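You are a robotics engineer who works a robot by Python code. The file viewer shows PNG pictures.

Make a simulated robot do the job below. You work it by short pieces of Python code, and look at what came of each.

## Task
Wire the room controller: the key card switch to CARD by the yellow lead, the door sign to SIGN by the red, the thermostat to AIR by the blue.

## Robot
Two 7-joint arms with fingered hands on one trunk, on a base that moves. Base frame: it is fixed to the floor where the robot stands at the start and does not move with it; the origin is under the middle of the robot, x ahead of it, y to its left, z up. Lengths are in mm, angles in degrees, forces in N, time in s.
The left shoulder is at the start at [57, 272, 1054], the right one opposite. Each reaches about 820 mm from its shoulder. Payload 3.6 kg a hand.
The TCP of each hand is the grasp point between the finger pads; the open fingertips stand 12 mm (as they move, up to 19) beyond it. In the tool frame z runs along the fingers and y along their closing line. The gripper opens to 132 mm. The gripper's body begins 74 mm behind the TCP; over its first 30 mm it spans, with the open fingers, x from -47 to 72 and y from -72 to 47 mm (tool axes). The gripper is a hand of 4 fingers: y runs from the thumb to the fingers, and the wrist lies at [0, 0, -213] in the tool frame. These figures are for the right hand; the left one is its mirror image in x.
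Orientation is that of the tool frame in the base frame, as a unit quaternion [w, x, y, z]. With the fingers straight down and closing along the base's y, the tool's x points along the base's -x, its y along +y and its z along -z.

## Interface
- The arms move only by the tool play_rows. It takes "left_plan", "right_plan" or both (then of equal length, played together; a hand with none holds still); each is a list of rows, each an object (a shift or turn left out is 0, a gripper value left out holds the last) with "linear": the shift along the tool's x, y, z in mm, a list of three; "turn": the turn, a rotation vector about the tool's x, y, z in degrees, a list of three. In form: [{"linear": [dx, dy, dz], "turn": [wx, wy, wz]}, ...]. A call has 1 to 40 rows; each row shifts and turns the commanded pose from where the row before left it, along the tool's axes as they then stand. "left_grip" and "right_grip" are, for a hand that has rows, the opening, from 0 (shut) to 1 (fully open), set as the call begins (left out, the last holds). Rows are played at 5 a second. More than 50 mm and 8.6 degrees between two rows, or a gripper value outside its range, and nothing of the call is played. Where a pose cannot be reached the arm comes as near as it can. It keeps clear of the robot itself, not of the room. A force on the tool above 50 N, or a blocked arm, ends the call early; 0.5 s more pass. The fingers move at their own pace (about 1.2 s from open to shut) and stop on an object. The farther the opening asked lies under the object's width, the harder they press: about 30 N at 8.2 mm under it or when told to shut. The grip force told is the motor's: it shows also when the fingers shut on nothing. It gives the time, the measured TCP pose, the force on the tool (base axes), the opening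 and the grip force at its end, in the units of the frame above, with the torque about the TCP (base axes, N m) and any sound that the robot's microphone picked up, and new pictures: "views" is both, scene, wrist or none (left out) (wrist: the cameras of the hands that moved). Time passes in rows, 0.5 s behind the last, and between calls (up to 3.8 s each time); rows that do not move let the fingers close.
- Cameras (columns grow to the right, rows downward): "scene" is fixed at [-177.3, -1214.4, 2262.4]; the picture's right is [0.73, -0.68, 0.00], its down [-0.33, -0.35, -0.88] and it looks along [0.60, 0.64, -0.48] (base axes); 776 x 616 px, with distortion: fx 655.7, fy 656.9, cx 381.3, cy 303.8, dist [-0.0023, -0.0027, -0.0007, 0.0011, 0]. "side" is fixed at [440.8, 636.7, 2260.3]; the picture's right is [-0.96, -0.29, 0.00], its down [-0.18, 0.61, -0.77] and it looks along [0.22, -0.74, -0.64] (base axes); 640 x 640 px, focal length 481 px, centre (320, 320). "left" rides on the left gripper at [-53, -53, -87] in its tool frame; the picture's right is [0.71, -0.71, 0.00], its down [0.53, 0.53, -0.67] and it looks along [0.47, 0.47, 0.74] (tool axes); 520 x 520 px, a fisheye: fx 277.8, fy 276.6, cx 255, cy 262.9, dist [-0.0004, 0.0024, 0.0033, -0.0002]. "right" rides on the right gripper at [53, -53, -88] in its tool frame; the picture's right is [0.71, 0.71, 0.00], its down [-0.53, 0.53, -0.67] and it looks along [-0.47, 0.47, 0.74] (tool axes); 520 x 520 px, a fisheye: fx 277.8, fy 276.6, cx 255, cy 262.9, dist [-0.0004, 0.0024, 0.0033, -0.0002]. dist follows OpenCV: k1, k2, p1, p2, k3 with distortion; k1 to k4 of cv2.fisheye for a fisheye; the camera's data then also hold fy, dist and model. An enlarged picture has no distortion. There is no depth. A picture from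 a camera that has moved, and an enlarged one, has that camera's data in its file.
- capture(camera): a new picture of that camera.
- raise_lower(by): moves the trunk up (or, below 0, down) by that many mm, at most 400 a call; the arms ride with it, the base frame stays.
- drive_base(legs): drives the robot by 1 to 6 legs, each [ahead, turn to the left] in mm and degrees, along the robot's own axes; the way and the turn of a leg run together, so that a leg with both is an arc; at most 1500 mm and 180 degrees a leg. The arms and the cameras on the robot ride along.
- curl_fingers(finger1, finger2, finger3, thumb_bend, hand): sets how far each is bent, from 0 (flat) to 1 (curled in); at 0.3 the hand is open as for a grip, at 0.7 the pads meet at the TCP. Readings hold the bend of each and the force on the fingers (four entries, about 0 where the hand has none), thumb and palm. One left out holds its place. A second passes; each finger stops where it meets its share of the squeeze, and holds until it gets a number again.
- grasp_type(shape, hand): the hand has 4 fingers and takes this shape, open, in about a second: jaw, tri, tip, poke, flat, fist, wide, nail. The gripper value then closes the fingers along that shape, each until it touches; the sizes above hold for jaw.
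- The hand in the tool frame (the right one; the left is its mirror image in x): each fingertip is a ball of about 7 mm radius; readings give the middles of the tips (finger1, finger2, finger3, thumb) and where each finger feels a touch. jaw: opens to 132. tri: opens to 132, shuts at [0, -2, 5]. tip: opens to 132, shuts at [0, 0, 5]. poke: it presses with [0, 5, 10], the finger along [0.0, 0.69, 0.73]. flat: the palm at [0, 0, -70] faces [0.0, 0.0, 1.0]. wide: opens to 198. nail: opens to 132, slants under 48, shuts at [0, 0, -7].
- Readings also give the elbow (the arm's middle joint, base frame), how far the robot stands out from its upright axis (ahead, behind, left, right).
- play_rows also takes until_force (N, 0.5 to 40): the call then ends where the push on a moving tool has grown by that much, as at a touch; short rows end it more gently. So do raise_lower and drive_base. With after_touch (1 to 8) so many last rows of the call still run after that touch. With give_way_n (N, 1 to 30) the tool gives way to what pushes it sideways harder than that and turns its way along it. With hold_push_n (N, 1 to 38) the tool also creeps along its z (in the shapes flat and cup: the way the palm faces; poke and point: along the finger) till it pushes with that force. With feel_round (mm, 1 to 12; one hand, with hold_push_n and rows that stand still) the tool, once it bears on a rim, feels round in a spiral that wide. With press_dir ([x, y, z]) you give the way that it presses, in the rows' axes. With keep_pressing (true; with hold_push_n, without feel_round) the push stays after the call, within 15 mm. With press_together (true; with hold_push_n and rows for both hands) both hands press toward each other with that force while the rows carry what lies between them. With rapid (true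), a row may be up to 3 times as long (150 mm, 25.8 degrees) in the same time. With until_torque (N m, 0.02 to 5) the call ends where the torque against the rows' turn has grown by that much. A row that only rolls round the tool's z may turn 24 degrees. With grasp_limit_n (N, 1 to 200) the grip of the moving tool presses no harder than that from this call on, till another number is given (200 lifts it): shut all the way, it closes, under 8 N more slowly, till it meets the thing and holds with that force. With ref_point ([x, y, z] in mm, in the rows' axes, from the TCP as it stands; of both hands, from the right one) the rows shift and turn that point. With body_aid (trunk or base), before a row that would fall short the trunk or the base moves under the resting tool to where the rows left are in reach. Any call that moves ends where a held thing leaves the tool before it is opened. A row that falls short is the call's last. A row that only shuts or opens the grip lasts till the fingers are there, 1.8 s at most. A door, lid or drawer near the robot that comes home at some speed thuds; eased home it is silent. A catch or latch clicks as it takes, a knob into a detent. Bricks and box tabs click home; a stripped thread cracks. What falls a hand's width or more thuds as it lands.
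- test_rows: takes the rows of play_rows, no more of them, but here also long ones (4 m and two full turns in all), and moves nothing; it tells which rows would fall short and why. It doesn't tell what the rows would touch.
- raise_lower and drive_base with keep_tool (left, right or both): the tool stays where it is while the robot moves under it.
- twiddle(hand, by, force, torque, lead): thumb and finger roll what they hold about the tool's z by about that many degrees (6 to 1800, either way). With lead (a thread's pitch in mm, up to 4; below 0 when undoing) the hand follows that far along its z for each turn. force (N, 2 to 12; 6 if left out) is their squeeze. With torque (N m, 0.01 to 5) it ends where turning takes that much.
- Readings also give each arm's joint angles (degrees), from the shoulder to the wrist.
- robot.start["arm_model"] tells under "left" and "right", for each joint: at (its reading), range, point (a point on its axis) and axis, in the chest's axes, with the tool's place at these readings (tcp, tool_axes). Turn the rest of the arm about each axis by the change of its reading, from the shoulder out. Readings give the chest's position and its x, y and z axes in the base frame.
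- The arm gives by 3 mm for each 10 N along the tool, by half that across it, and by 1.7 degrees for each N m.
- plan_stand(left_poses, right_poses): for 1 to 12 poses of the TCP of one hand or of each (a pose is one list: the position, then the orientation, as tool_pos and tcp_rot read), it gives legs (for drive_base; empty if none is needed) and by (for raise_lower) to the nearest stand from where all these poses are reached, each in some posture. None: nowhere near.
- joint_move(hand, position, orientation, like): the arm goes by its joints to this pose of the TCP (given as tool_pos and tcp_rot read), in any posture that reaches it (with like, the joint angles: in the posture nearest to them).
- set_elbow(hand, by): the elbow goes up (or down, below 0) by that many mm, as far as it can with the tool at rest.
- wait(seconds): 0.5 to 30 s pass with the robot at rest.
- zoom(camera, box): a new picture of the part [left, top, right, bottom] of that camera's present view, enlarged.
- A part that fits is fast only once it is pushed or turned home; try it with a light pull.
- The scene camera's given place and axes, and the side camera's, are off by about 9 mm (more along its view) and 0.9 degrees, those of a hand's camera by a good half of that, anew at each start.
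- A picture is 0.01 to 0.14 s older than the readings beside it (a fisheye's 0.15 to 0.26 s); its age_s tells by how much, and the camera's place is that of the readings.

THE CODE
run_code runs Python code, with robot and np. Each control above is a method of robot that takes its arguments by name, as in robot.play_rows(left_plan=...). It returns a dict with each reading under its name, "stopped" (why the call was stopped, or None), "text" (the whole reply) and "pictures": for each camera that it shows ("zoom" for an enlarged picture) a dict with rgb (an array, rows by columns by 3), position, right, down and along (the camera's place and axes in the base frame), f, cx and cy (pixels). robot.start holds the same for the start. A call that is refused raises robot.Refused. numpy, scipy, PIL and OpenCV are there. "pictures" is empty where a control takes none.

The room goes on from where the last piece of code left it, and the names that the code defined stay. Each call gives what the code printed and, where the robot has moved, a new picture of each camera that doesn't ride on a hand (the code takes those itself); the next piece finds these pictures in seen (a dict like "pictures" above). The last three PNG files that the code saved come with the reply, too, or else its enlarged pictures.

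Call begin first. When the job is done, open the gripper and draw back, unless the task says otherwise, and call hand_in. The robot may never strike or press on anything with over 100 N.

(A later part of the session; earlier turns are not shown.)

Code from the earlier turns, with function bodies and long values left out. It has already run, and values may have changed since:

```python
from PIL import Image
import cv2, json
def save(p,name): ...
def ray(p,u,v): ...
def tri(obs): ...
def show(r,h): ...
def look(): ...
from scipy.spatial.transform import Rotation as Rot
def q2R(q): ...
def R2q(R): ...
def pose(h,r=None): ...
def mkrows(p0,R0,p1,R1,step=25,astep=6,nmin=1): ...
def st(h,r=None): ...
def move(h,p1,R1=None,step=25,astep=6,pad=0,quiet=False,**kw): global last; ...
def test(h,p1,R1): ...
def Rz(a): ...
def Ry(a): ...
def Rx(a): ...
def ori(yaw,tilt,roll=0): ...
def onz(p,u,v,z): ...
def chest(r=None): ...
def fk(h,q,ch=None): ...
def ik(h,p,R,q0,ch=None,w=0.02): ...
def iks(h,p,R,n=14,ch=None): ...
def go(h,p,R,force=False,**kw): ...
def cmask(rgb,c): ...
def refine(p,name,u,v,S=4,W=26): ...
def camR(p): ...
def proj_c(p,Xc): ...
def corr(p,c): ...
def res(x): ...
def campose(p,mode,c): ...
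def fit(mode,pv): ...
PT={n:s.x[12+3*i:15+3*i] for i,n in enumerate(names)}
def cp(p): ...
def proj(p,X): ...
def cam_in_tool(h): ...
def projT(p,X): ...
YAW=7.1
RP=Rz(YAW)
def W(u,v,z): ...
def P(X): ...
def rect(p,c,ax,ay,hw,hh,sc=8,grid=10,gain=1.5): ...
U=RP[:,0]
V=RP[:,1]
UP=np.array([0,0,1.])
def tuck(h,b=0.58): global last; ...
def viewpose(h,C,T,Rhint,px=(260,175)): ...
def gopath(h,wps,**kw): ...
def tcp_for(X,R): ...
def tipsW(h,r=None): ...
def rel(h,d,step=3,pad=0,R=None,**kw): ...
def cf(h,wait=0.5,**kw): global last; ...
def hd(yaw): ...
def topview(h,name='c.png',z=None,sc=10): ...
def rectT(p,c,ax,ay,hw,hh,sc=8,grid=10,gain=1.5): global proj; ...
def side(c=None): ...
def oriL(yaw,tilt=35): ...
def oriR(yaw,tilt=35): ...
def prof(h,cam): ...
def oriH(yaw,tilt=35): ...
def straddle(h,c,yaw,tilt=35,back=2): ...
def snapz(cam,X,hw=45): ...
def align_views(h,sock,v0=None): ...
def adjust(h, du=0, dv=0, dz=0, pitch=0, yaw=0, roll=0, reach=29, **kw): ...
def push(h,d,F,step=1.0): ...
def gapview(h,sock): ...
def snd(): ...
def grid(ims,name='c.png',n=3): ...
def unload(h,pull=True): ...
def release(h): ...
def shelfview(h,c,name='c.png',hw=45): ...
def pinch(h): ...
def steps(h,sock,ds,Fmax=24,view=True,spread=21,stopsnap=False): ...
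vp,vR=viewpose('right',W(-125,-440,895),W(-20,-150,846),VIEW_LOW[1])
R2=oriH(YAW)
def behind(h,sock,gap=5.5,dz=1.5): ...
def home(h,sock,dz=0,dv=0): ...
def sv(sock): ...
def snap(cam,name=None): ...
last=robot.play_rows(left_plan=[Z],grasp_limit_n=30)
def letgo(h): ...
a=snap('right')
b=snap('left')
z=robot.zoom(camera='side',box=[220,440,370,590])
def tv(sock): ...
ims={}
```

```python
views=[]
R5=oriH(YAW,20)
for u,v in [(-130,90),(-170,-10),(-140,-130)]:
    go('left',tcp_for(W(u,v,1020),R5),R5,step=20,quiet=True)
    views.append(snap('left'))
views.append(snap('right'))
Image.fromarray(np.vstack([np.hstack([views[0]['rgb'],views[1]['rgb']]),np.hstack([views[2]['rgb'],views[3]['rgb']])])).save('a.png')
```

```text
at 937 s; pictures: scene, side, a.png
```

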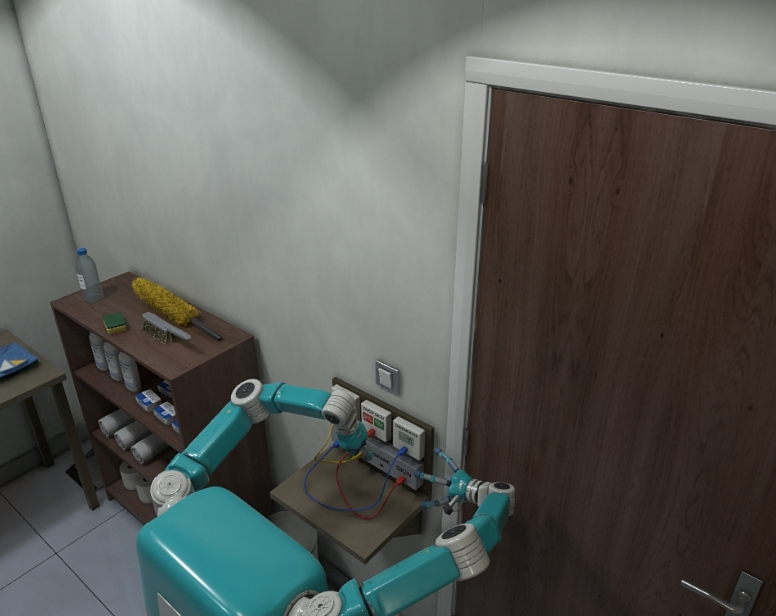

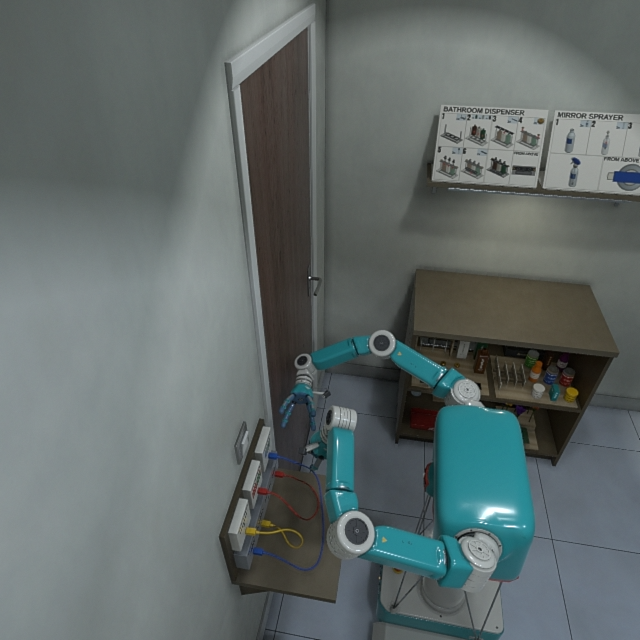

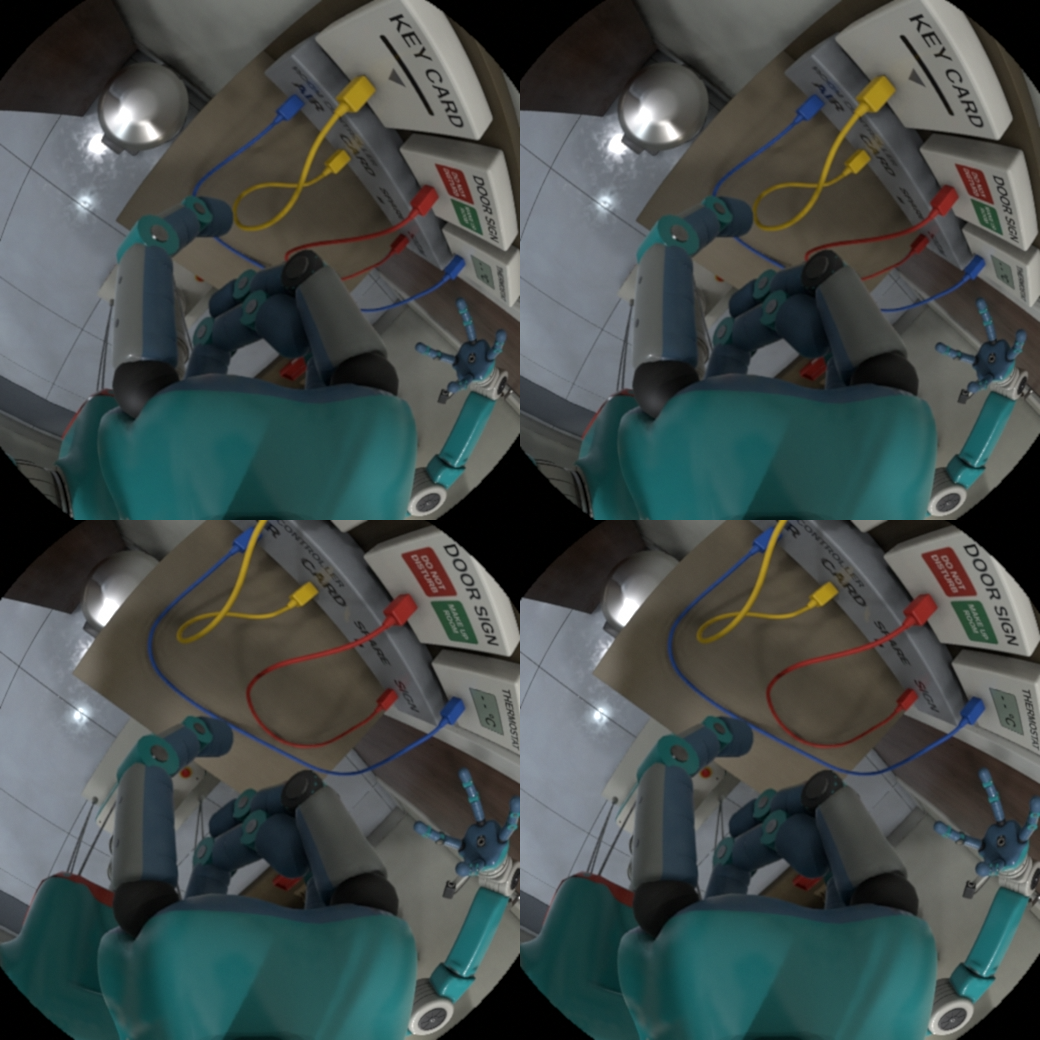

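```python
print(len(views),[v.get('cam') for v in views])
vs=views[::2][:4]
from scipy import ndimage as ndi
us,vv,zz=np.meshgrid(np.arange(-230,-20,3.),np.arange(-220,140,3.),np.arange(782,965,3.),indexing='ij')
G=np.stack([us,vv,zz],-1).reshape(-1,3)
X=W(0,0,0)[None]+G[:,:1]*U+G[:,1:2]*V+G[:,2:3]*UP
UVs=[proj(p,X) for p in vs]
cords={}
for c in 'yrb':
    D=[]
    for p,uv in zip(vs,UVs):
        m=cmask(p['rgb'],c); d=ndi.distance_transform_edt(~m)
        ok=(uv[:,0]>=0)&(uv[:,0]<519)&(uv[:,1]>=0)&(uv[:,1]<519)
        dd=np.full(len(X),99.); dd[ok]=d[uv[ok,1].round().astype(int),uv[ok,0].round().astype(int)]
        D.append(dd)
    D=np.array(D); sel=((D[:3]<1.6).sum(0)>=2)&(D[3]<2.1)&((D<2.1).sum(0)>=3)
    sel4=(D<2.1).all(0)
    cords[c]=(G[sel],G[sel4]); print(c,sel.sum(),sel4.sum())
im=np.full((800,1400,3),255,np.uint8)
col={'y':(200,160,0),'r':(220,0,0),'b':(0,0,220)}
for c in 'yrb':
    for k,pts in enumerate(cords[c]):
        cc=col[c] if k else tuple(int(255-(255-x)*0.3) for x in col[c])
        for u,v,z in pts:
            cv2.circle(im,(int(300-v*2),int(40-u*1.5)),2,cc,-1)
            cv2.circle(im,(int(300-v*2),int(790-(z-780)*2)),2,cc,-1)
            cv2.circle(im,(int(1350+u*2),int(790-(z-780)*2)),2,cc,-1)
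for v in range(-200,151,50): cv2.line(im,(300-v*2,0),(300-v*2,800),(200,200,200),1); cv2.putText(im,str(v),(300-v*2,15),0,0.5,(0,0,0))
for u in range(-200,1,50): cv2.line(im,(0,int(40-u*1.5)),(750,int(40-u*1.5)),(200,200,200),1); cv2.putText(im,str(u),(750,int(40-u*1.5)),0,0.5,(0,0,0)); cv2.line(im,(1350+u*2,400),(1350+u*2,800),(200,200,200),1); cv2.putText(im,str(u),(1350+u*2,400),0,0.5,(0,0,0))
for z in range(800,951,50): cv2.line(im,(0,790-(z-780)*2),(1400,790-(z-780)*2),(200,200,200),1); cv2.putText(im,str(z),(780,790-(z-780)*2),0,0.5,(0,0,0))
Image.fromarray(im).save('a.png')
```

```text
8 ['left', 'left', 'left', 'left', 'left', 'left', 'right', 'right']
y 1027 674
r 1592 611
b 561 158
at 937 s; pictures: a.png
```

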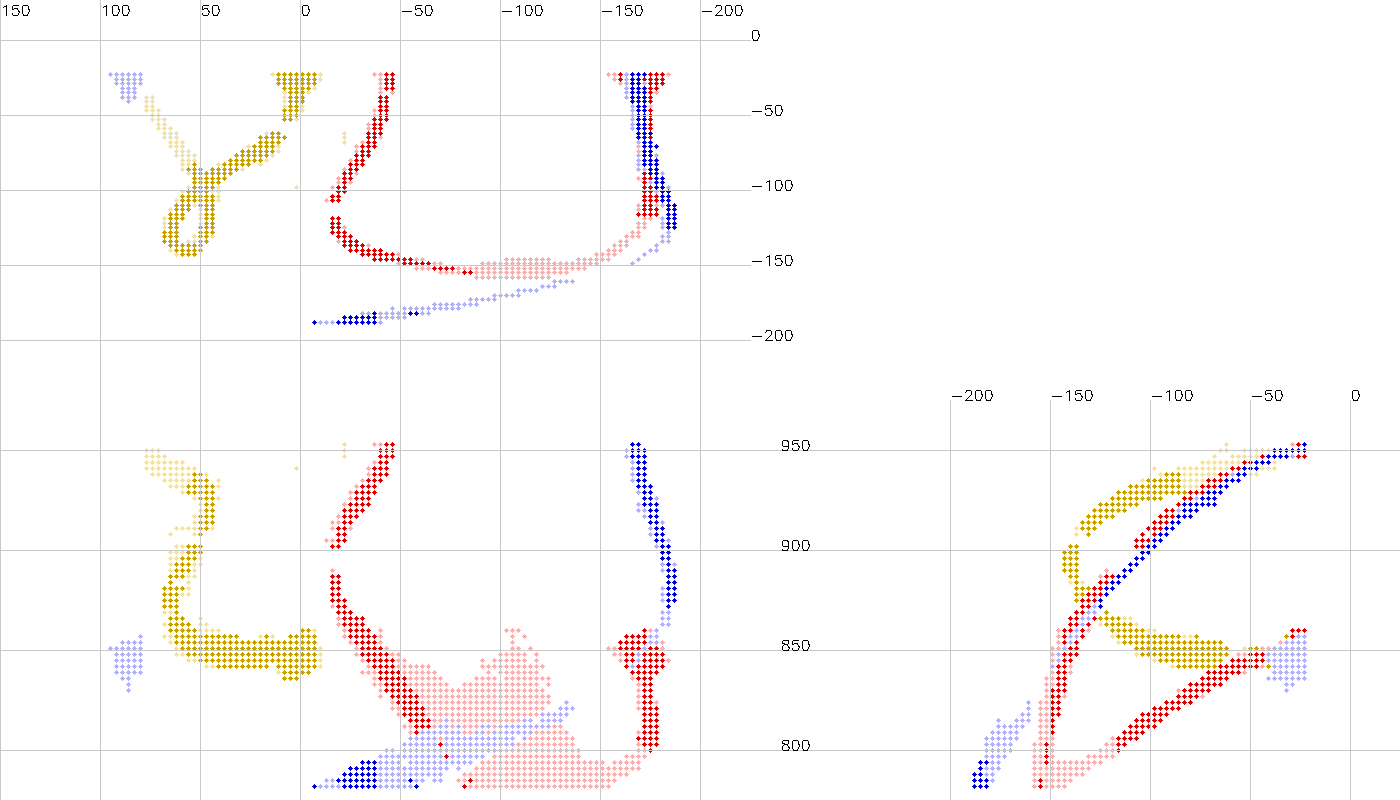

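```python
go('left',tcp_for(W(-140,0,1040),R2),R2,step=20,quiet=True)
cf('left',finger1=0.45,finger3=0.45,thumb_bend=0.45,wait=1)
for b in [0.3,0.15,0.0]:
    cf('left',finger2=b,wait=1)
a=snap('right'); Image.fromarray(a['rgb']).save('b.png')
for t in [70,80,90]:
    Rt=oriH(YAW,t); print(t,(RP.T@Rt).round(2).tolist(), test('left',W(-20,-13,965),Rt)[:300])
```

```text
{'finger1': 0.45, 'finger3': 0.45, 'thumb_bend': 0.45} [0.45, 1.0, 0.45, 0.45] [[-47.0, -0.2, 5.0], [-0.7, -18.2, -39.4], [47.8, 1.0, 4.6], [-0.7, -47.8, 5.3]] [0.1, 0.0, 0.1, 0.1, 0.0, 0.0]
{'finger2': 0.3} [0.45, 0.39, 0.45, 0.45] [[-47.0, -0.2, 5.0], [0.3, 58.0, 6.7], [47.8, 1.0, 4.6], [-0.7, -47.8, 5.3]] [0.1, 0.0, 0.0, 0.0, 0.0, 0.0]
{'finger2': 0.15} [0.45, 0.15, 0.45, 0.41] [[-47.0, -0.2, 5.0], [-0.1, 87.8, -3.1], [47.8, 1.0, 4.6], [-0.7, -47.8, 5.3]] [0.0, 0.0, 0.0, 0.0, 0.0, 0.0]
{'finger2': 0.0} [0.45, 0.0, 0.45, 0.4] [[-47.0, -0.2, 5.0], [-0.3, 98.9, -11.6], [47.8, 1.0, 4.6], [-0.7, -47.8, 5.3]] [0.1, 0.0, 0.1, 0.0, 0.0, 0.0]
70 [[-0.0, -0.34, 0.94], [-1.0, 0.0, -0.0], [-0.0, -0.94, -0.34]] every row is in reach
left fingertips at the last pose, as now bent (base frame): [[811.0, 11.0, 963.0], [768.0, -41.0, 876.0], [823.0, -83.0, 963.0], [833.0, -34.0, 1008.0]]
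80 [[-0.0, -0.17, 0.98], [-1.0, 0.0, -0.0], [-0.0, -0.98, -0.17]] every row is in reach
left fingertips at the last pose, as now bent (base frame): [[812.0, 11.0, 964.0], [784.0, -39.0, 869.0], [823.0, -83.0, 964.0], [825.0, -34.0, 1011.0]]
90 [[0.0, -0.0, 1.0], [-1.0, 0.0, -0.0], [-0.0, -1.0, -0.0]] every row is in reach
left fingertips at the last pose, as now bent (base frame): [[812.0, 11.0, 965.0], [801.0, -37.0, 866.0], [823.0, -83.0, 965.0], [817.0, -35.0, 1013.0]]
at 948 s; pictures: scene, side, b.png
```

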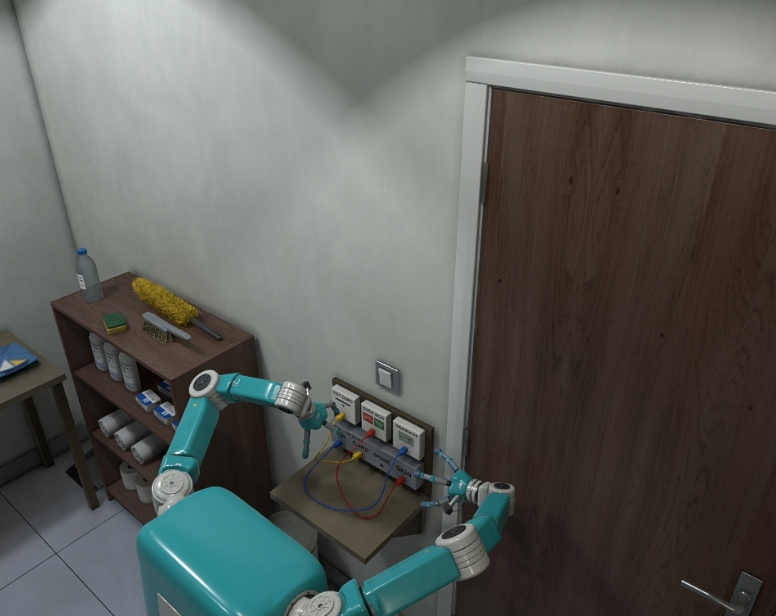

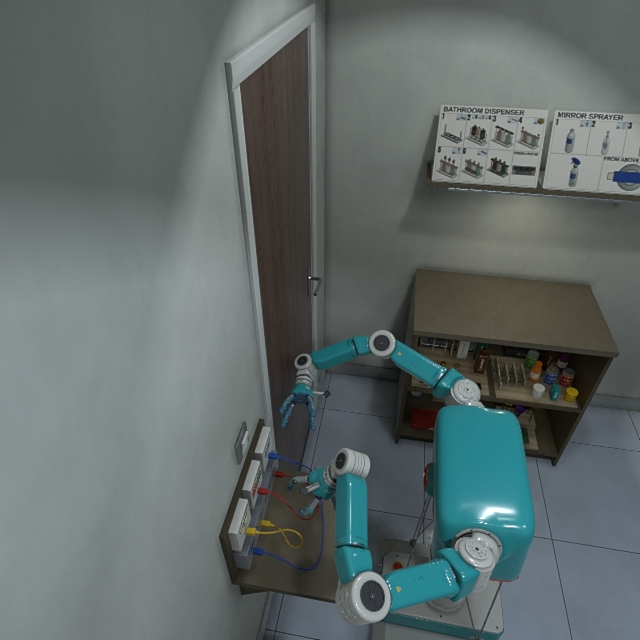

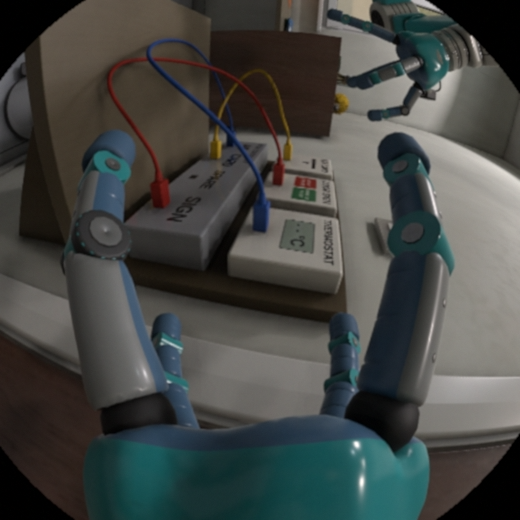

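```python
R9=oriH(YAW,90); T2=np.array([0,99,-11.6])
def tcp2(u,v,z): return W(u,v,z)-R9@T2
cf('left',finger1=0.6,finger3=0.0,thumb_bend=0.45,wait=1.5)
go('right',vp+V*55+UP*5,vR,step=15,quiet=True)
r=go('left',tcp2(-110,5,1000),R9,step=15)
if r is not None and not last['stopped']:
    go('left',tcp2(-47,4,960),R9,step=8,until_force=2.5)
print([P(t).round(0) for t in tipsW('left')], last['left_elbow'])
a=snap('right'); b=snap('left')
Image.fromarray(np.hstack([a['rgb'],b['rgb']])).save('b.png')
```

```text
{'finger1': 0.6, 'finger3': 0.0, 'thumb_bend': 0.45} [0.6, 0.0, 0.06, 0.4] [[-24.1, 0.3, 5.2], [-0.3, 98.9, -11.6], [96.2, 0.8, -9.1], [1.2, -44.8, 4.3]] [0.0, 0.0, 0.0, 0.0, 0.1, 0.0]
left pos [732.5, -28.2, 1099.0] F [-0.1, 0.0, -0.4] w 35.9 ff [0.0, 0.0, 0.0, 0.0, 0.0, 0.0] stop None t 955.4
   err [1.012 0.841 0.   ] ang 0.2
left pos [792.0, -23.4, 1057.3] F [0.4, 0.1, 0.1] w 35.9 ff [0.1, 0.0, 0.0, 0.0, 0.1, 0.0] stop None t 958.9
   err [-2.129 -1.153 -1.7  ] ang 0.3
[array([ -33.,   27., 1057.]), array([-49.,   3., 958.]), array([ -46.,  -93., 1057.]), array([ -33.,    2., 1102.])] [456.7, 119.2, 1256.7]
at 960 s; pictures: scene, side, b.png
```

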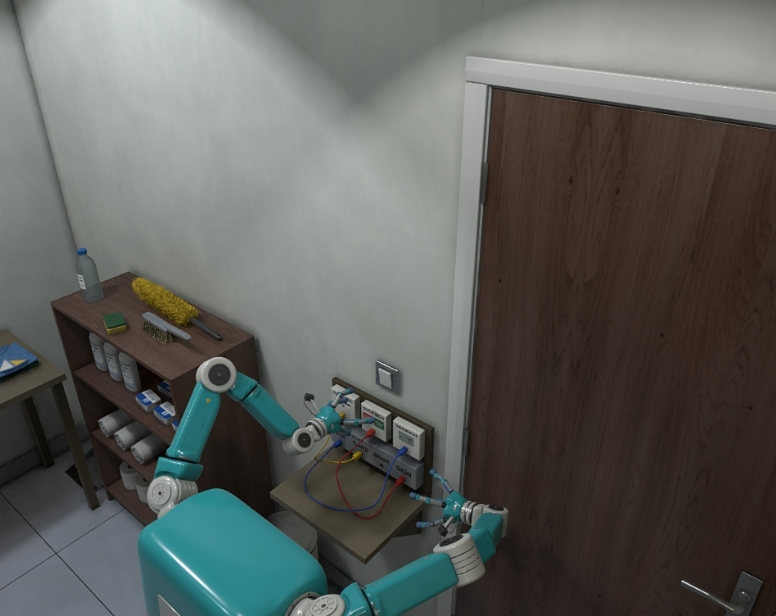

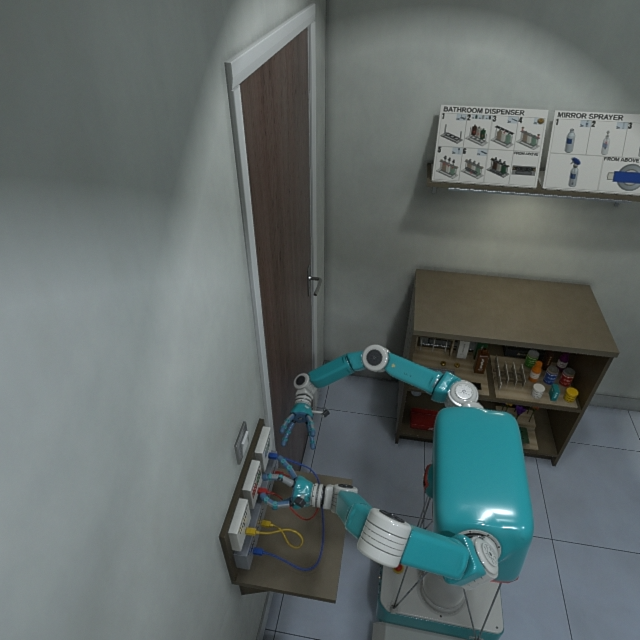

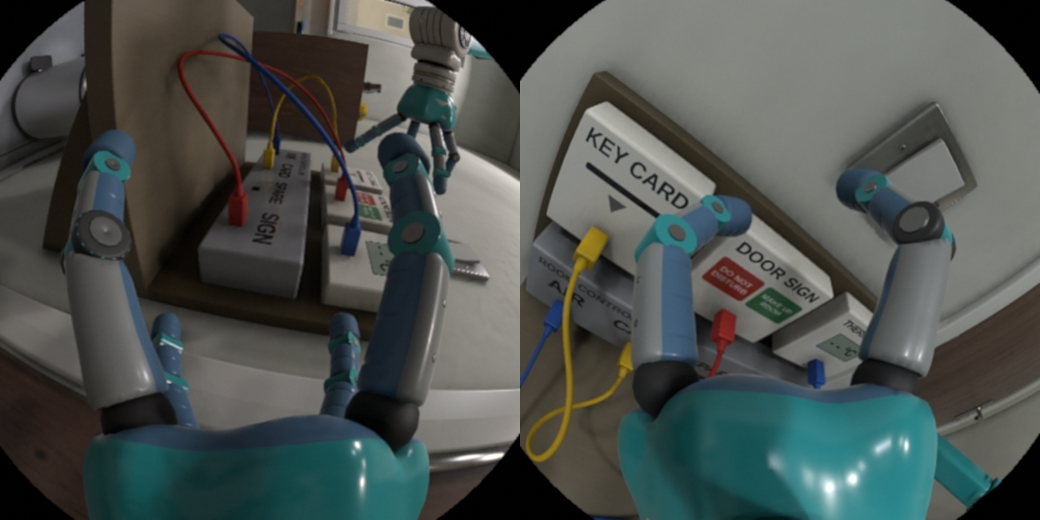

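```python
go('left',tcp2(-45,4,870),R9,step=5,until_force=2,pad=1)
print([P(t).round(0) for t in tipsW('left')])
a=snapz('right',W(-70,0,890),90); b=snap('left')
Image.fromarray(np.hstack([np.clip(a['rgb']*1.5,0,255).astype(np.uint8),b['rgb']])).save('b.png')
z=robot.zoom(camera='side',box=[230,450,350,570]); Image.fromarray(z['pictures']['zoom']['rgb']).save('a.png')
```

```text
NOT MOVED: left hand would fall short: row 3 (row 3: joint 3, 5 at its end (1 is at the shoulder); short by 21.0 mm and 1.0 degrees; another posture of the arm reaches the last pose; with body_aid the robot looks for a place from which the rows are in reach)
left fingertips at the last pose, as now bent (base frame): [[800.0, 4.0, 969.0], [785.0, -22.0, 870.0], [800.0, -117.0, 969.0], [802.0, -20.0, 1014.0]]
[array([ -33.,   27., 1057.]), array([-49.,   3., 959.]), array([ -46.,  -93., 1057.]), array([ -34.,    2., 1102.])]
at 961 s; pictures: scene, side, b.png, a.png
```

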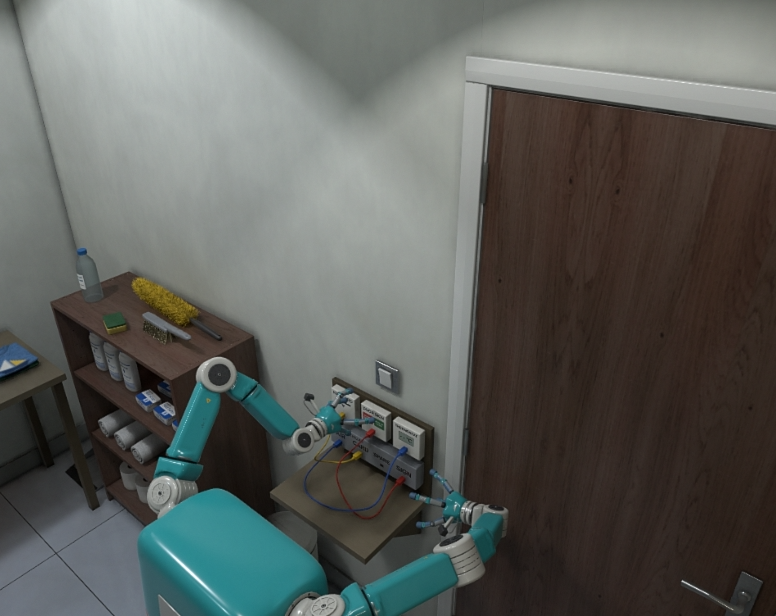

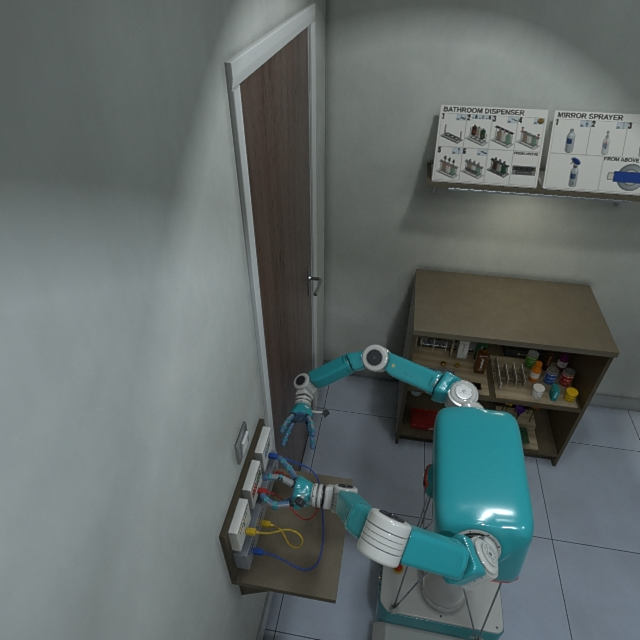

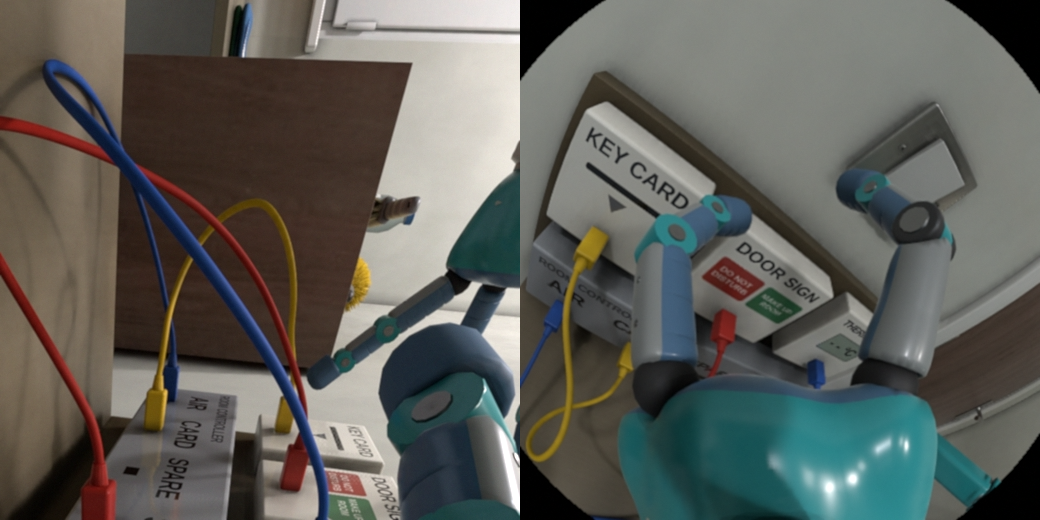

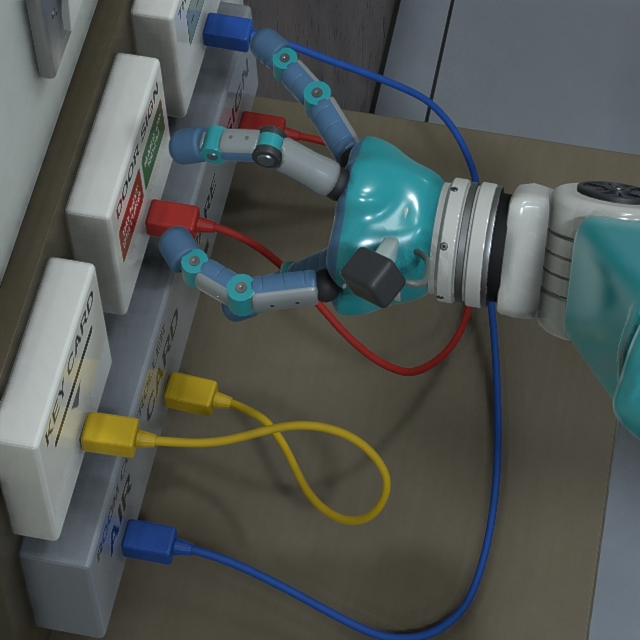

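```python
print(last['left_joint angles'])
am=robot.start['arm_model']['left']; print([j['range'] for j in am['joints']] if 'joints' in am else am)
for t in [90,85,80]:
    Rt=oriH(YAW,t); print(t,test('left',W(-30,-12,843)-Rt@T2,Rt)[:260])
last=robot.set_elbow(hand='left',by=-100); print(last['left_joint angles'],last['left_elbow'],last['stopped'],last['text'][-200:])
for t in [90,85,80]:
    Rt=oriH(YAW,t); print(t,test('left',W(-30,-12,843)-Rt@T2,Rt)[:260])
```

```text
[137.1, 48.0, -132.1, 120.8, -164.0, 74.7, 138.7]
{'at': [134.63, 51.67, -87.36, 61.98, -54.69, 115.23, -45.51], 'range': [[-66.0, 170.0], [-23.0, 147.0], [-147.0, 147.0], [2.0, 144.0], [-164.0, 164.0], [-115.0, 115.0], [-172.0, 172.0]], 'point': [[18.8, 214.6, 1.4], [33.1, 272.5, 34.1], [87.9, 307.1, 101.6], [226.6, 361.2, 264.0], [292.1, 324.9, 325.2], [410.0, 201.0, 420.6], [415.3, 200.9, 365.8]], 'axis': [[0.0003, -0.9553, -0.2955], [-0.7033, -0.2103, 0.6791], [-0.5858, -0.3698, -0.7212], [0.721, 0.1685, -0.6721], [-0.6019, 0.6329, -0.487], [0.6969, 0.7141, 0.0667], [-0.0962, 0.001, 0.9954]], 'slides': [False, False, False, False, False, False, False], 'tcp': [430.5, 200.8, 208.7], 'tool_axes': [[-0.9954, -0.0009, -0.0962], [-0.0008, 1.0, -0.001], [0.0962, -0.001, -0.9954]]}
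90 every row is in reach
left fingertips at the last pose, as now bent (base frame): [[816.0, -11.0, 942.0], [802.0, -36.0, 843.0], [816.0, -131.0, 942.0], [819.0, -34.0, 987.0]]
85 every row is in reach
left fingertips at the last pose, as now bent (base frame): [[825.0, -9.0, 940.0], [802.0, -36.0, 843.0], [825.0, -130.0, 942.0], [831.0, -33.0, 985.0]]
80 every row is in reach
left fingertips at the last pose, as now bent (base frame): [[833.0, -8.0, 938.0], [802.0, -36.0, 843.0], [833.0, -129.0, 940.0], [843.0, -31.0, 982.0]]
[137.1, 48.0, -132.1, 120.8, -164.0, 74.7, 138.7] [456.2, 118.2, 1255.5] None heading: [213.8, -261.7, 6.3]
stands out: [658.0, 260.0, 421.0, 465.0]
chest position: [234.6, -257.9, 1021.0]
chest axes: [[0.9891, 0.1109, -0.0972], [-0.1114, 0.9938, 0.0], [0.0965, 0.0108, 0.9953]]
90 every row is in reach
left fingertips at the last pose, as now bent (base frame): [[816.0, -11.0, 942.0], [802.0, -36.0, 843.0], [816.0, -131.0, 942.0], [819.0, -34.0, 987.0]]
85 every row is in reach
left fingertips at the last pose, as now bent (base frame): [[825.0, -9.0, 940.0], [802.0, -36.0, 843.0], [825.0, -130.0, 942.0], [831.0, -33.0, 985.0]]
80 every row is in reach
left fingertips at the last pose, as now bent (base frame): [[833.0, -8.0, 938.0], [802.0, -36.0, 843.0], [833.0, -129.0, 940.0], [843.0, -31.0, 982.0]]
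at 961 s; pictures: scene, side
```

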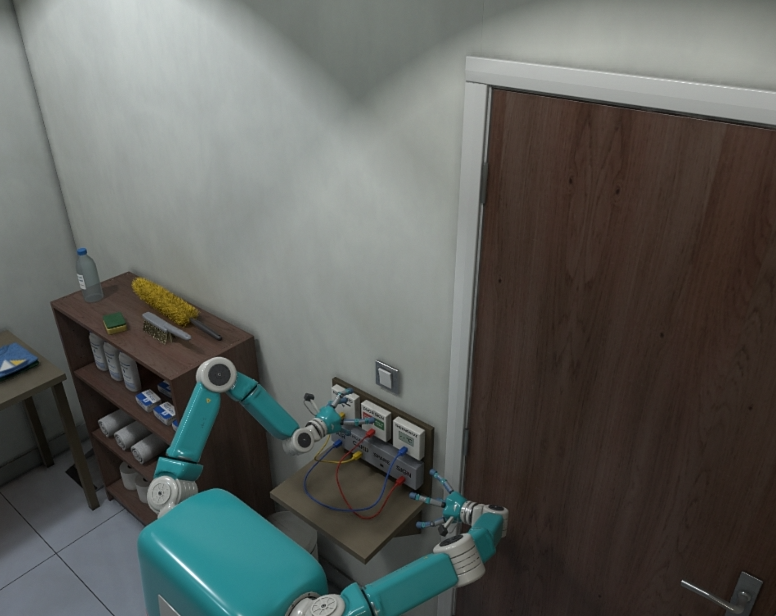

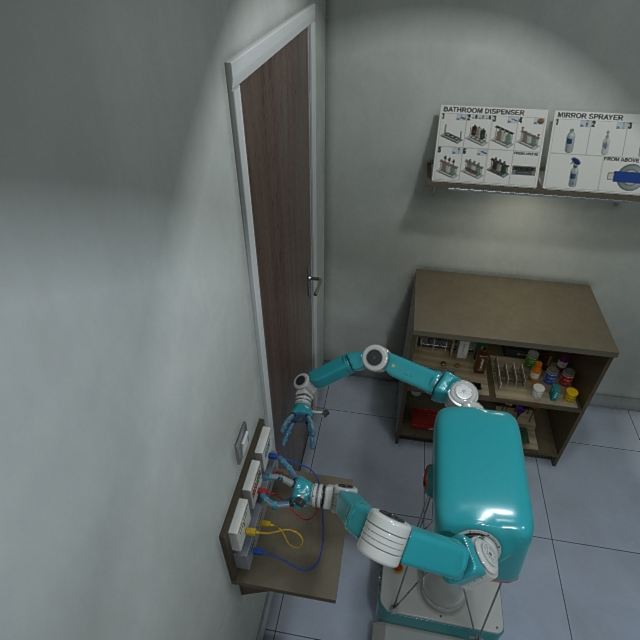

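```python
def testpath(h,wps,step=8):
    p0,R0=pose(h); rows=[]
    for p,R in wps:
        rows+=mkrows(p0,R0,p,R,step,4); p0,R0=p,R
    r=robot.test_rows(**{h+'_plan':rows[:40]}); return len(rows),r['text'].split('\n')[0][:230]
for dy,t,ro in [(0,90,0),(0,85,0),(0,80,0),(-5,90,0),(-5,85,0),(-10,85,0),(5,85,0),(0,85,4),(0,85,-4)]:
    Rt=Rot.from_rotvec(np.radians(ro)*U).as_matrix()@oriH(YAW+dy,t)
    w=[(W(*x)-Rt@T2,Rt) for x in [(-45,2,950),(-42,0,870),(-42,-12,862),(-42,-12,843),(-28,-12,843)]]
    print(dy,t,ro,testpath('left',w))
```

```text
0 90 0 (20, 'left hand would fall short: row 13 (row 13: joint 3, 5 at its end (1 is at the shoulder); short by 8.0 mm and 1.0 degrees; another posture of the arm reaches the last pose; with body_aid the robot looks for a place from which the ')
0 85 0 (21, 'every row is in reach')
0 80 0 (22, 'every row is in reach')
-5 90 0 (20, 'left hand would fall short: row 2, 8 (row 2: joint 3, 5 at its end (1 is at the shoulder); short by 6.0 mm and 3.0 degrees; another posture of the arm reaches the last pose; with body_aid the robot looks for a place from which the')
-5 85 0 (21, 'left hand would fall short: row 3, 8, 14 (row 3: joint 3, 5 at its end (1 is at the shoulder); short by 6.0 mm and 3.0 degrees; another posture of the arm reaches the last pose; with body_aid the robot looks for a place from which')
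-10 85 0 (21, 'left hand would fall short: row 2, 3, 8, 14 (row 2: joint 3, 5 at its end (1 is at the shoulder); short by 6.0 mm and 4.0 degrees; another posture of the arm reaches the last pose; with body_aid the robot looks for a place from wh')
5 85 0 (21, 'every row is in reach')
0 85 4 (21, 'every row is in reach')
0 85 -4 (21, 'every row is in reach')
at 961 s; pictures: scene, side
```

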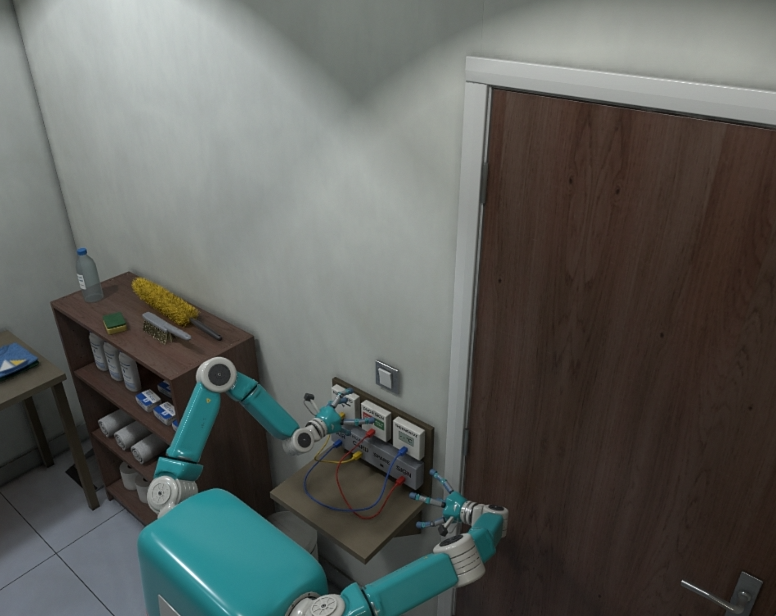

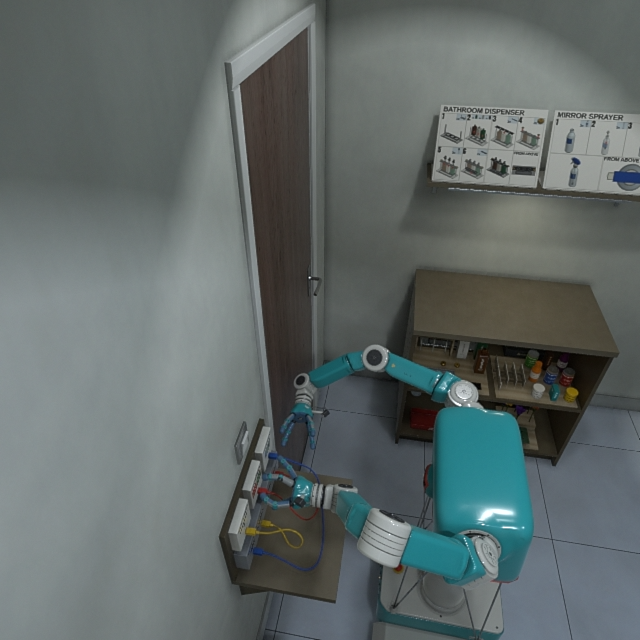

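```python
R9=Rot.from_rotvec(np.radians(-4)*U).as_matrix()@oriH(YAW+4,85)
w=[(tcp2(*x),R9) for x in [(-47,2,955),(-44,2,870),(-42,-12,862),(-42,-12,843),(-28,-12,843)]]
t=testpath('left',w); print(t)
if t[1].startswith('every'):
    cf('left',thumb_bend=0.1,wait=1)
    move('left',*w[0],step=4,astep=2,until_force=2.5)
    if not last['stopped']: move('left',*w[1],step=5,until_force=2,pad=1)
print([P(t).round(0) for t in tipsW('left')],last['left_joint angles'])
def chk():
    a=snapz('right',W(-70,0,890),70); b=snap('left')
    Image.fromarray(np.hstack([np.clip(a['rgb']*1.5,0,255).astype(np.uint8),b['rgb']])).save('b.png')
    z=robot.zoom(camera='side',box=[230,460,340,570]); Image.fromarray(z['pictures']['zoom']['rgb']).save('a.png')
chk()
```

```text
(21, 'every row is in reach')
{'thumb_bend': 0.1} [0.6, 0.0, 0.06, 0.13] [[-24.1, 0.3, 5.2], [-0.3, 98.9, -11.6], [96.2, 0.8, -9.1], [-0.1, -92.8, -6.1]] [0.0, 0.0, 0.0, 0.0, 0.1, 0.0]
left pos [802.6, -15.1, 1054.0] F [-0.2, 0.6, 0.6] w 81.0 ff [0.0, 0.0, 0.1, 0.0, 0.1, 0.0] stop None t 964.8
   err [ 0.77  -0.074  1.724] ang 0.3
left pos [805.4, -13.1, 965.5] F [-0.8, 0.2, -1.3] w 81.0 ff [0.0, 0.1, 0.0, 0.0, 0.0, 0.0] stop None t 969.3
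   err [ 0.593  1.555 -1.776] ang 0.3
[array([-20.,  36., 963.]), array([-43.,   4., 868.]), array([-26., -85., 972.]), array([ -21.,   18., 1058.])] [126.4, 41.3, -133.0, 116.1, -164.1, 77.7, 146.9]
at 970 s; pictures: scene, side, b.png, a.png
```

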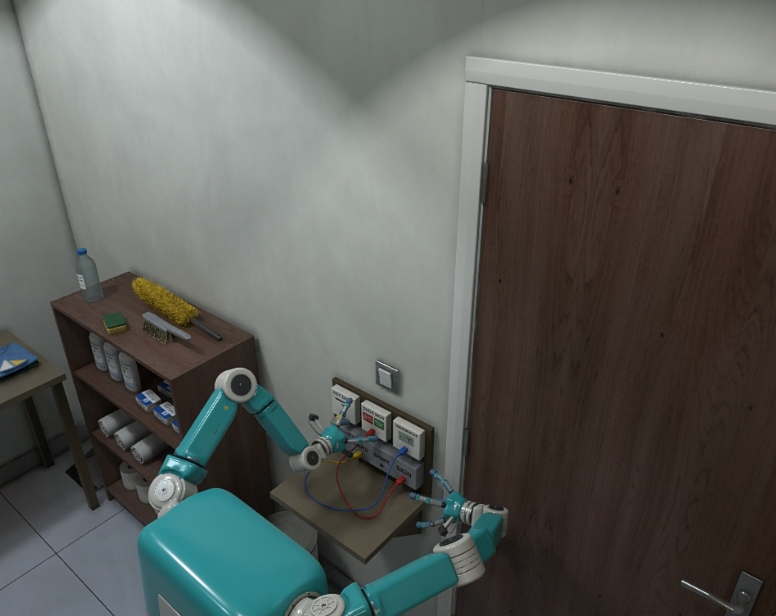

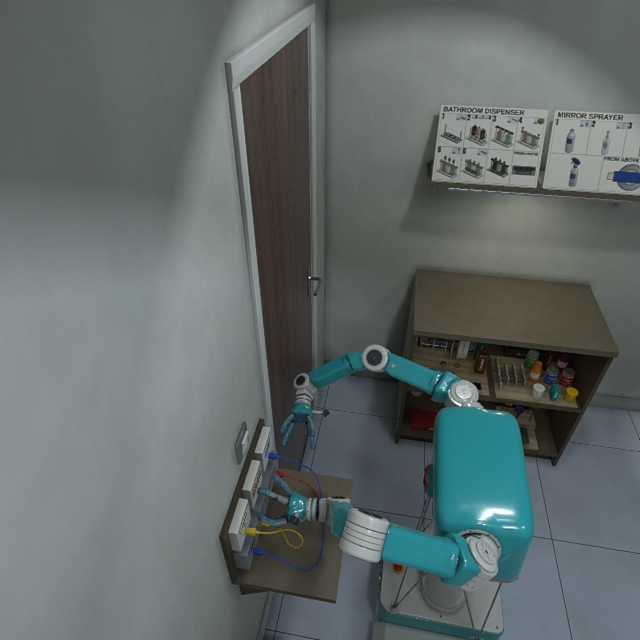

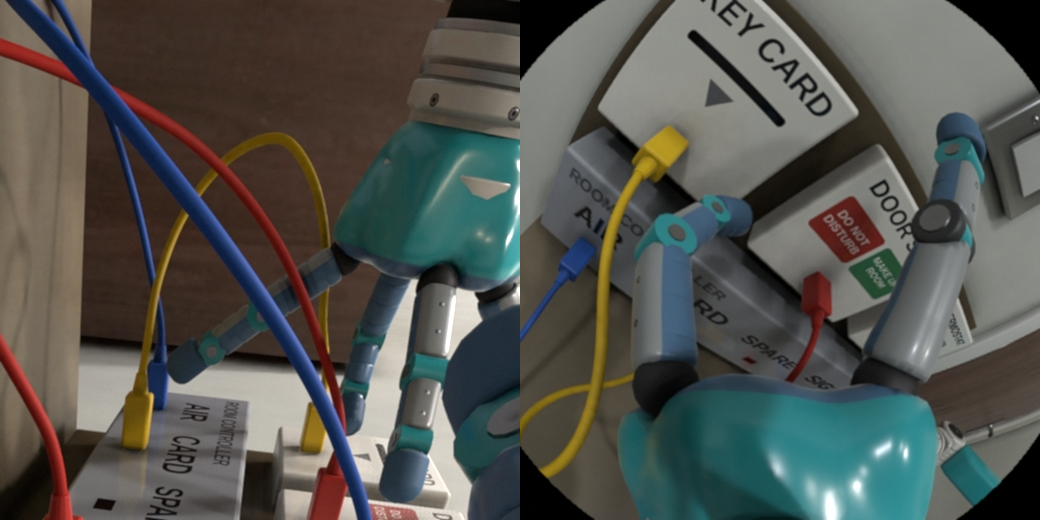

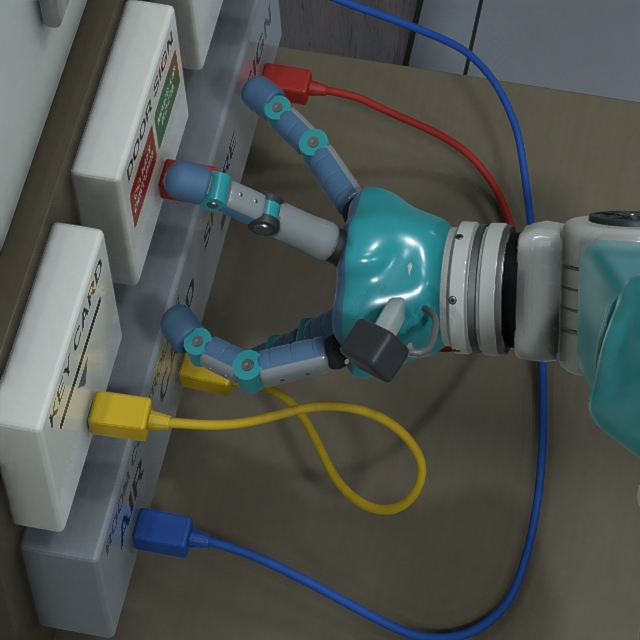

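```python
move('left',tcp2(-42,-12,864),R9,step=3,until_force=2,pad=1)
if not last['stopped']: move('left',tcp2(-41,-12,845.5),R9,step=2,until_force=2,pad=1)
print([P(t).round(1) for t in tipsW('left')],last['left_joint angles'],last['left_finger forces'])
chk(); Image.fromarray(rect(snapz('right',PT['CARD']-U*22,45),PT['CARD'],U,-UP,60,30,10,gain=1.6)[:,:700]).save('c.png')
```

```text
left pos [808.5, -29.4, 961.1] F [0.2, 0.0, -0.4] w 81.0 ff [0.0, 0.0, 0.0, 0.0, 0.0, 0.0] stop None t 972.0
   err [-0.022 -1.1   -0.176] ang 0.3
left pos [810.2, -28.5, 943.7] F [-0.2, -0.5, 0.8] w 81.0 ff [0.0, 0.0, 0.1, 0.0, 0.1, 0.0] stop None t 974.6
   err [ 0.685 -0.323  0.924] ang 0.3
[array([-16.9,  20.1, 941.2]), array([-40.5, -12.3, 846.5]), array([ -22.2, -100.6,  950.6]), array([ -18.1,    2.7, 1036.4])] [122.3, 37.8, -130.9, 113.3, -164.1, 80.5, 147.2] [0.0, 0.0, 0.1, 0.0, 0.1, 0.0]
at 976 s; pictures: scene, side, b.png, a.png, c.png
```

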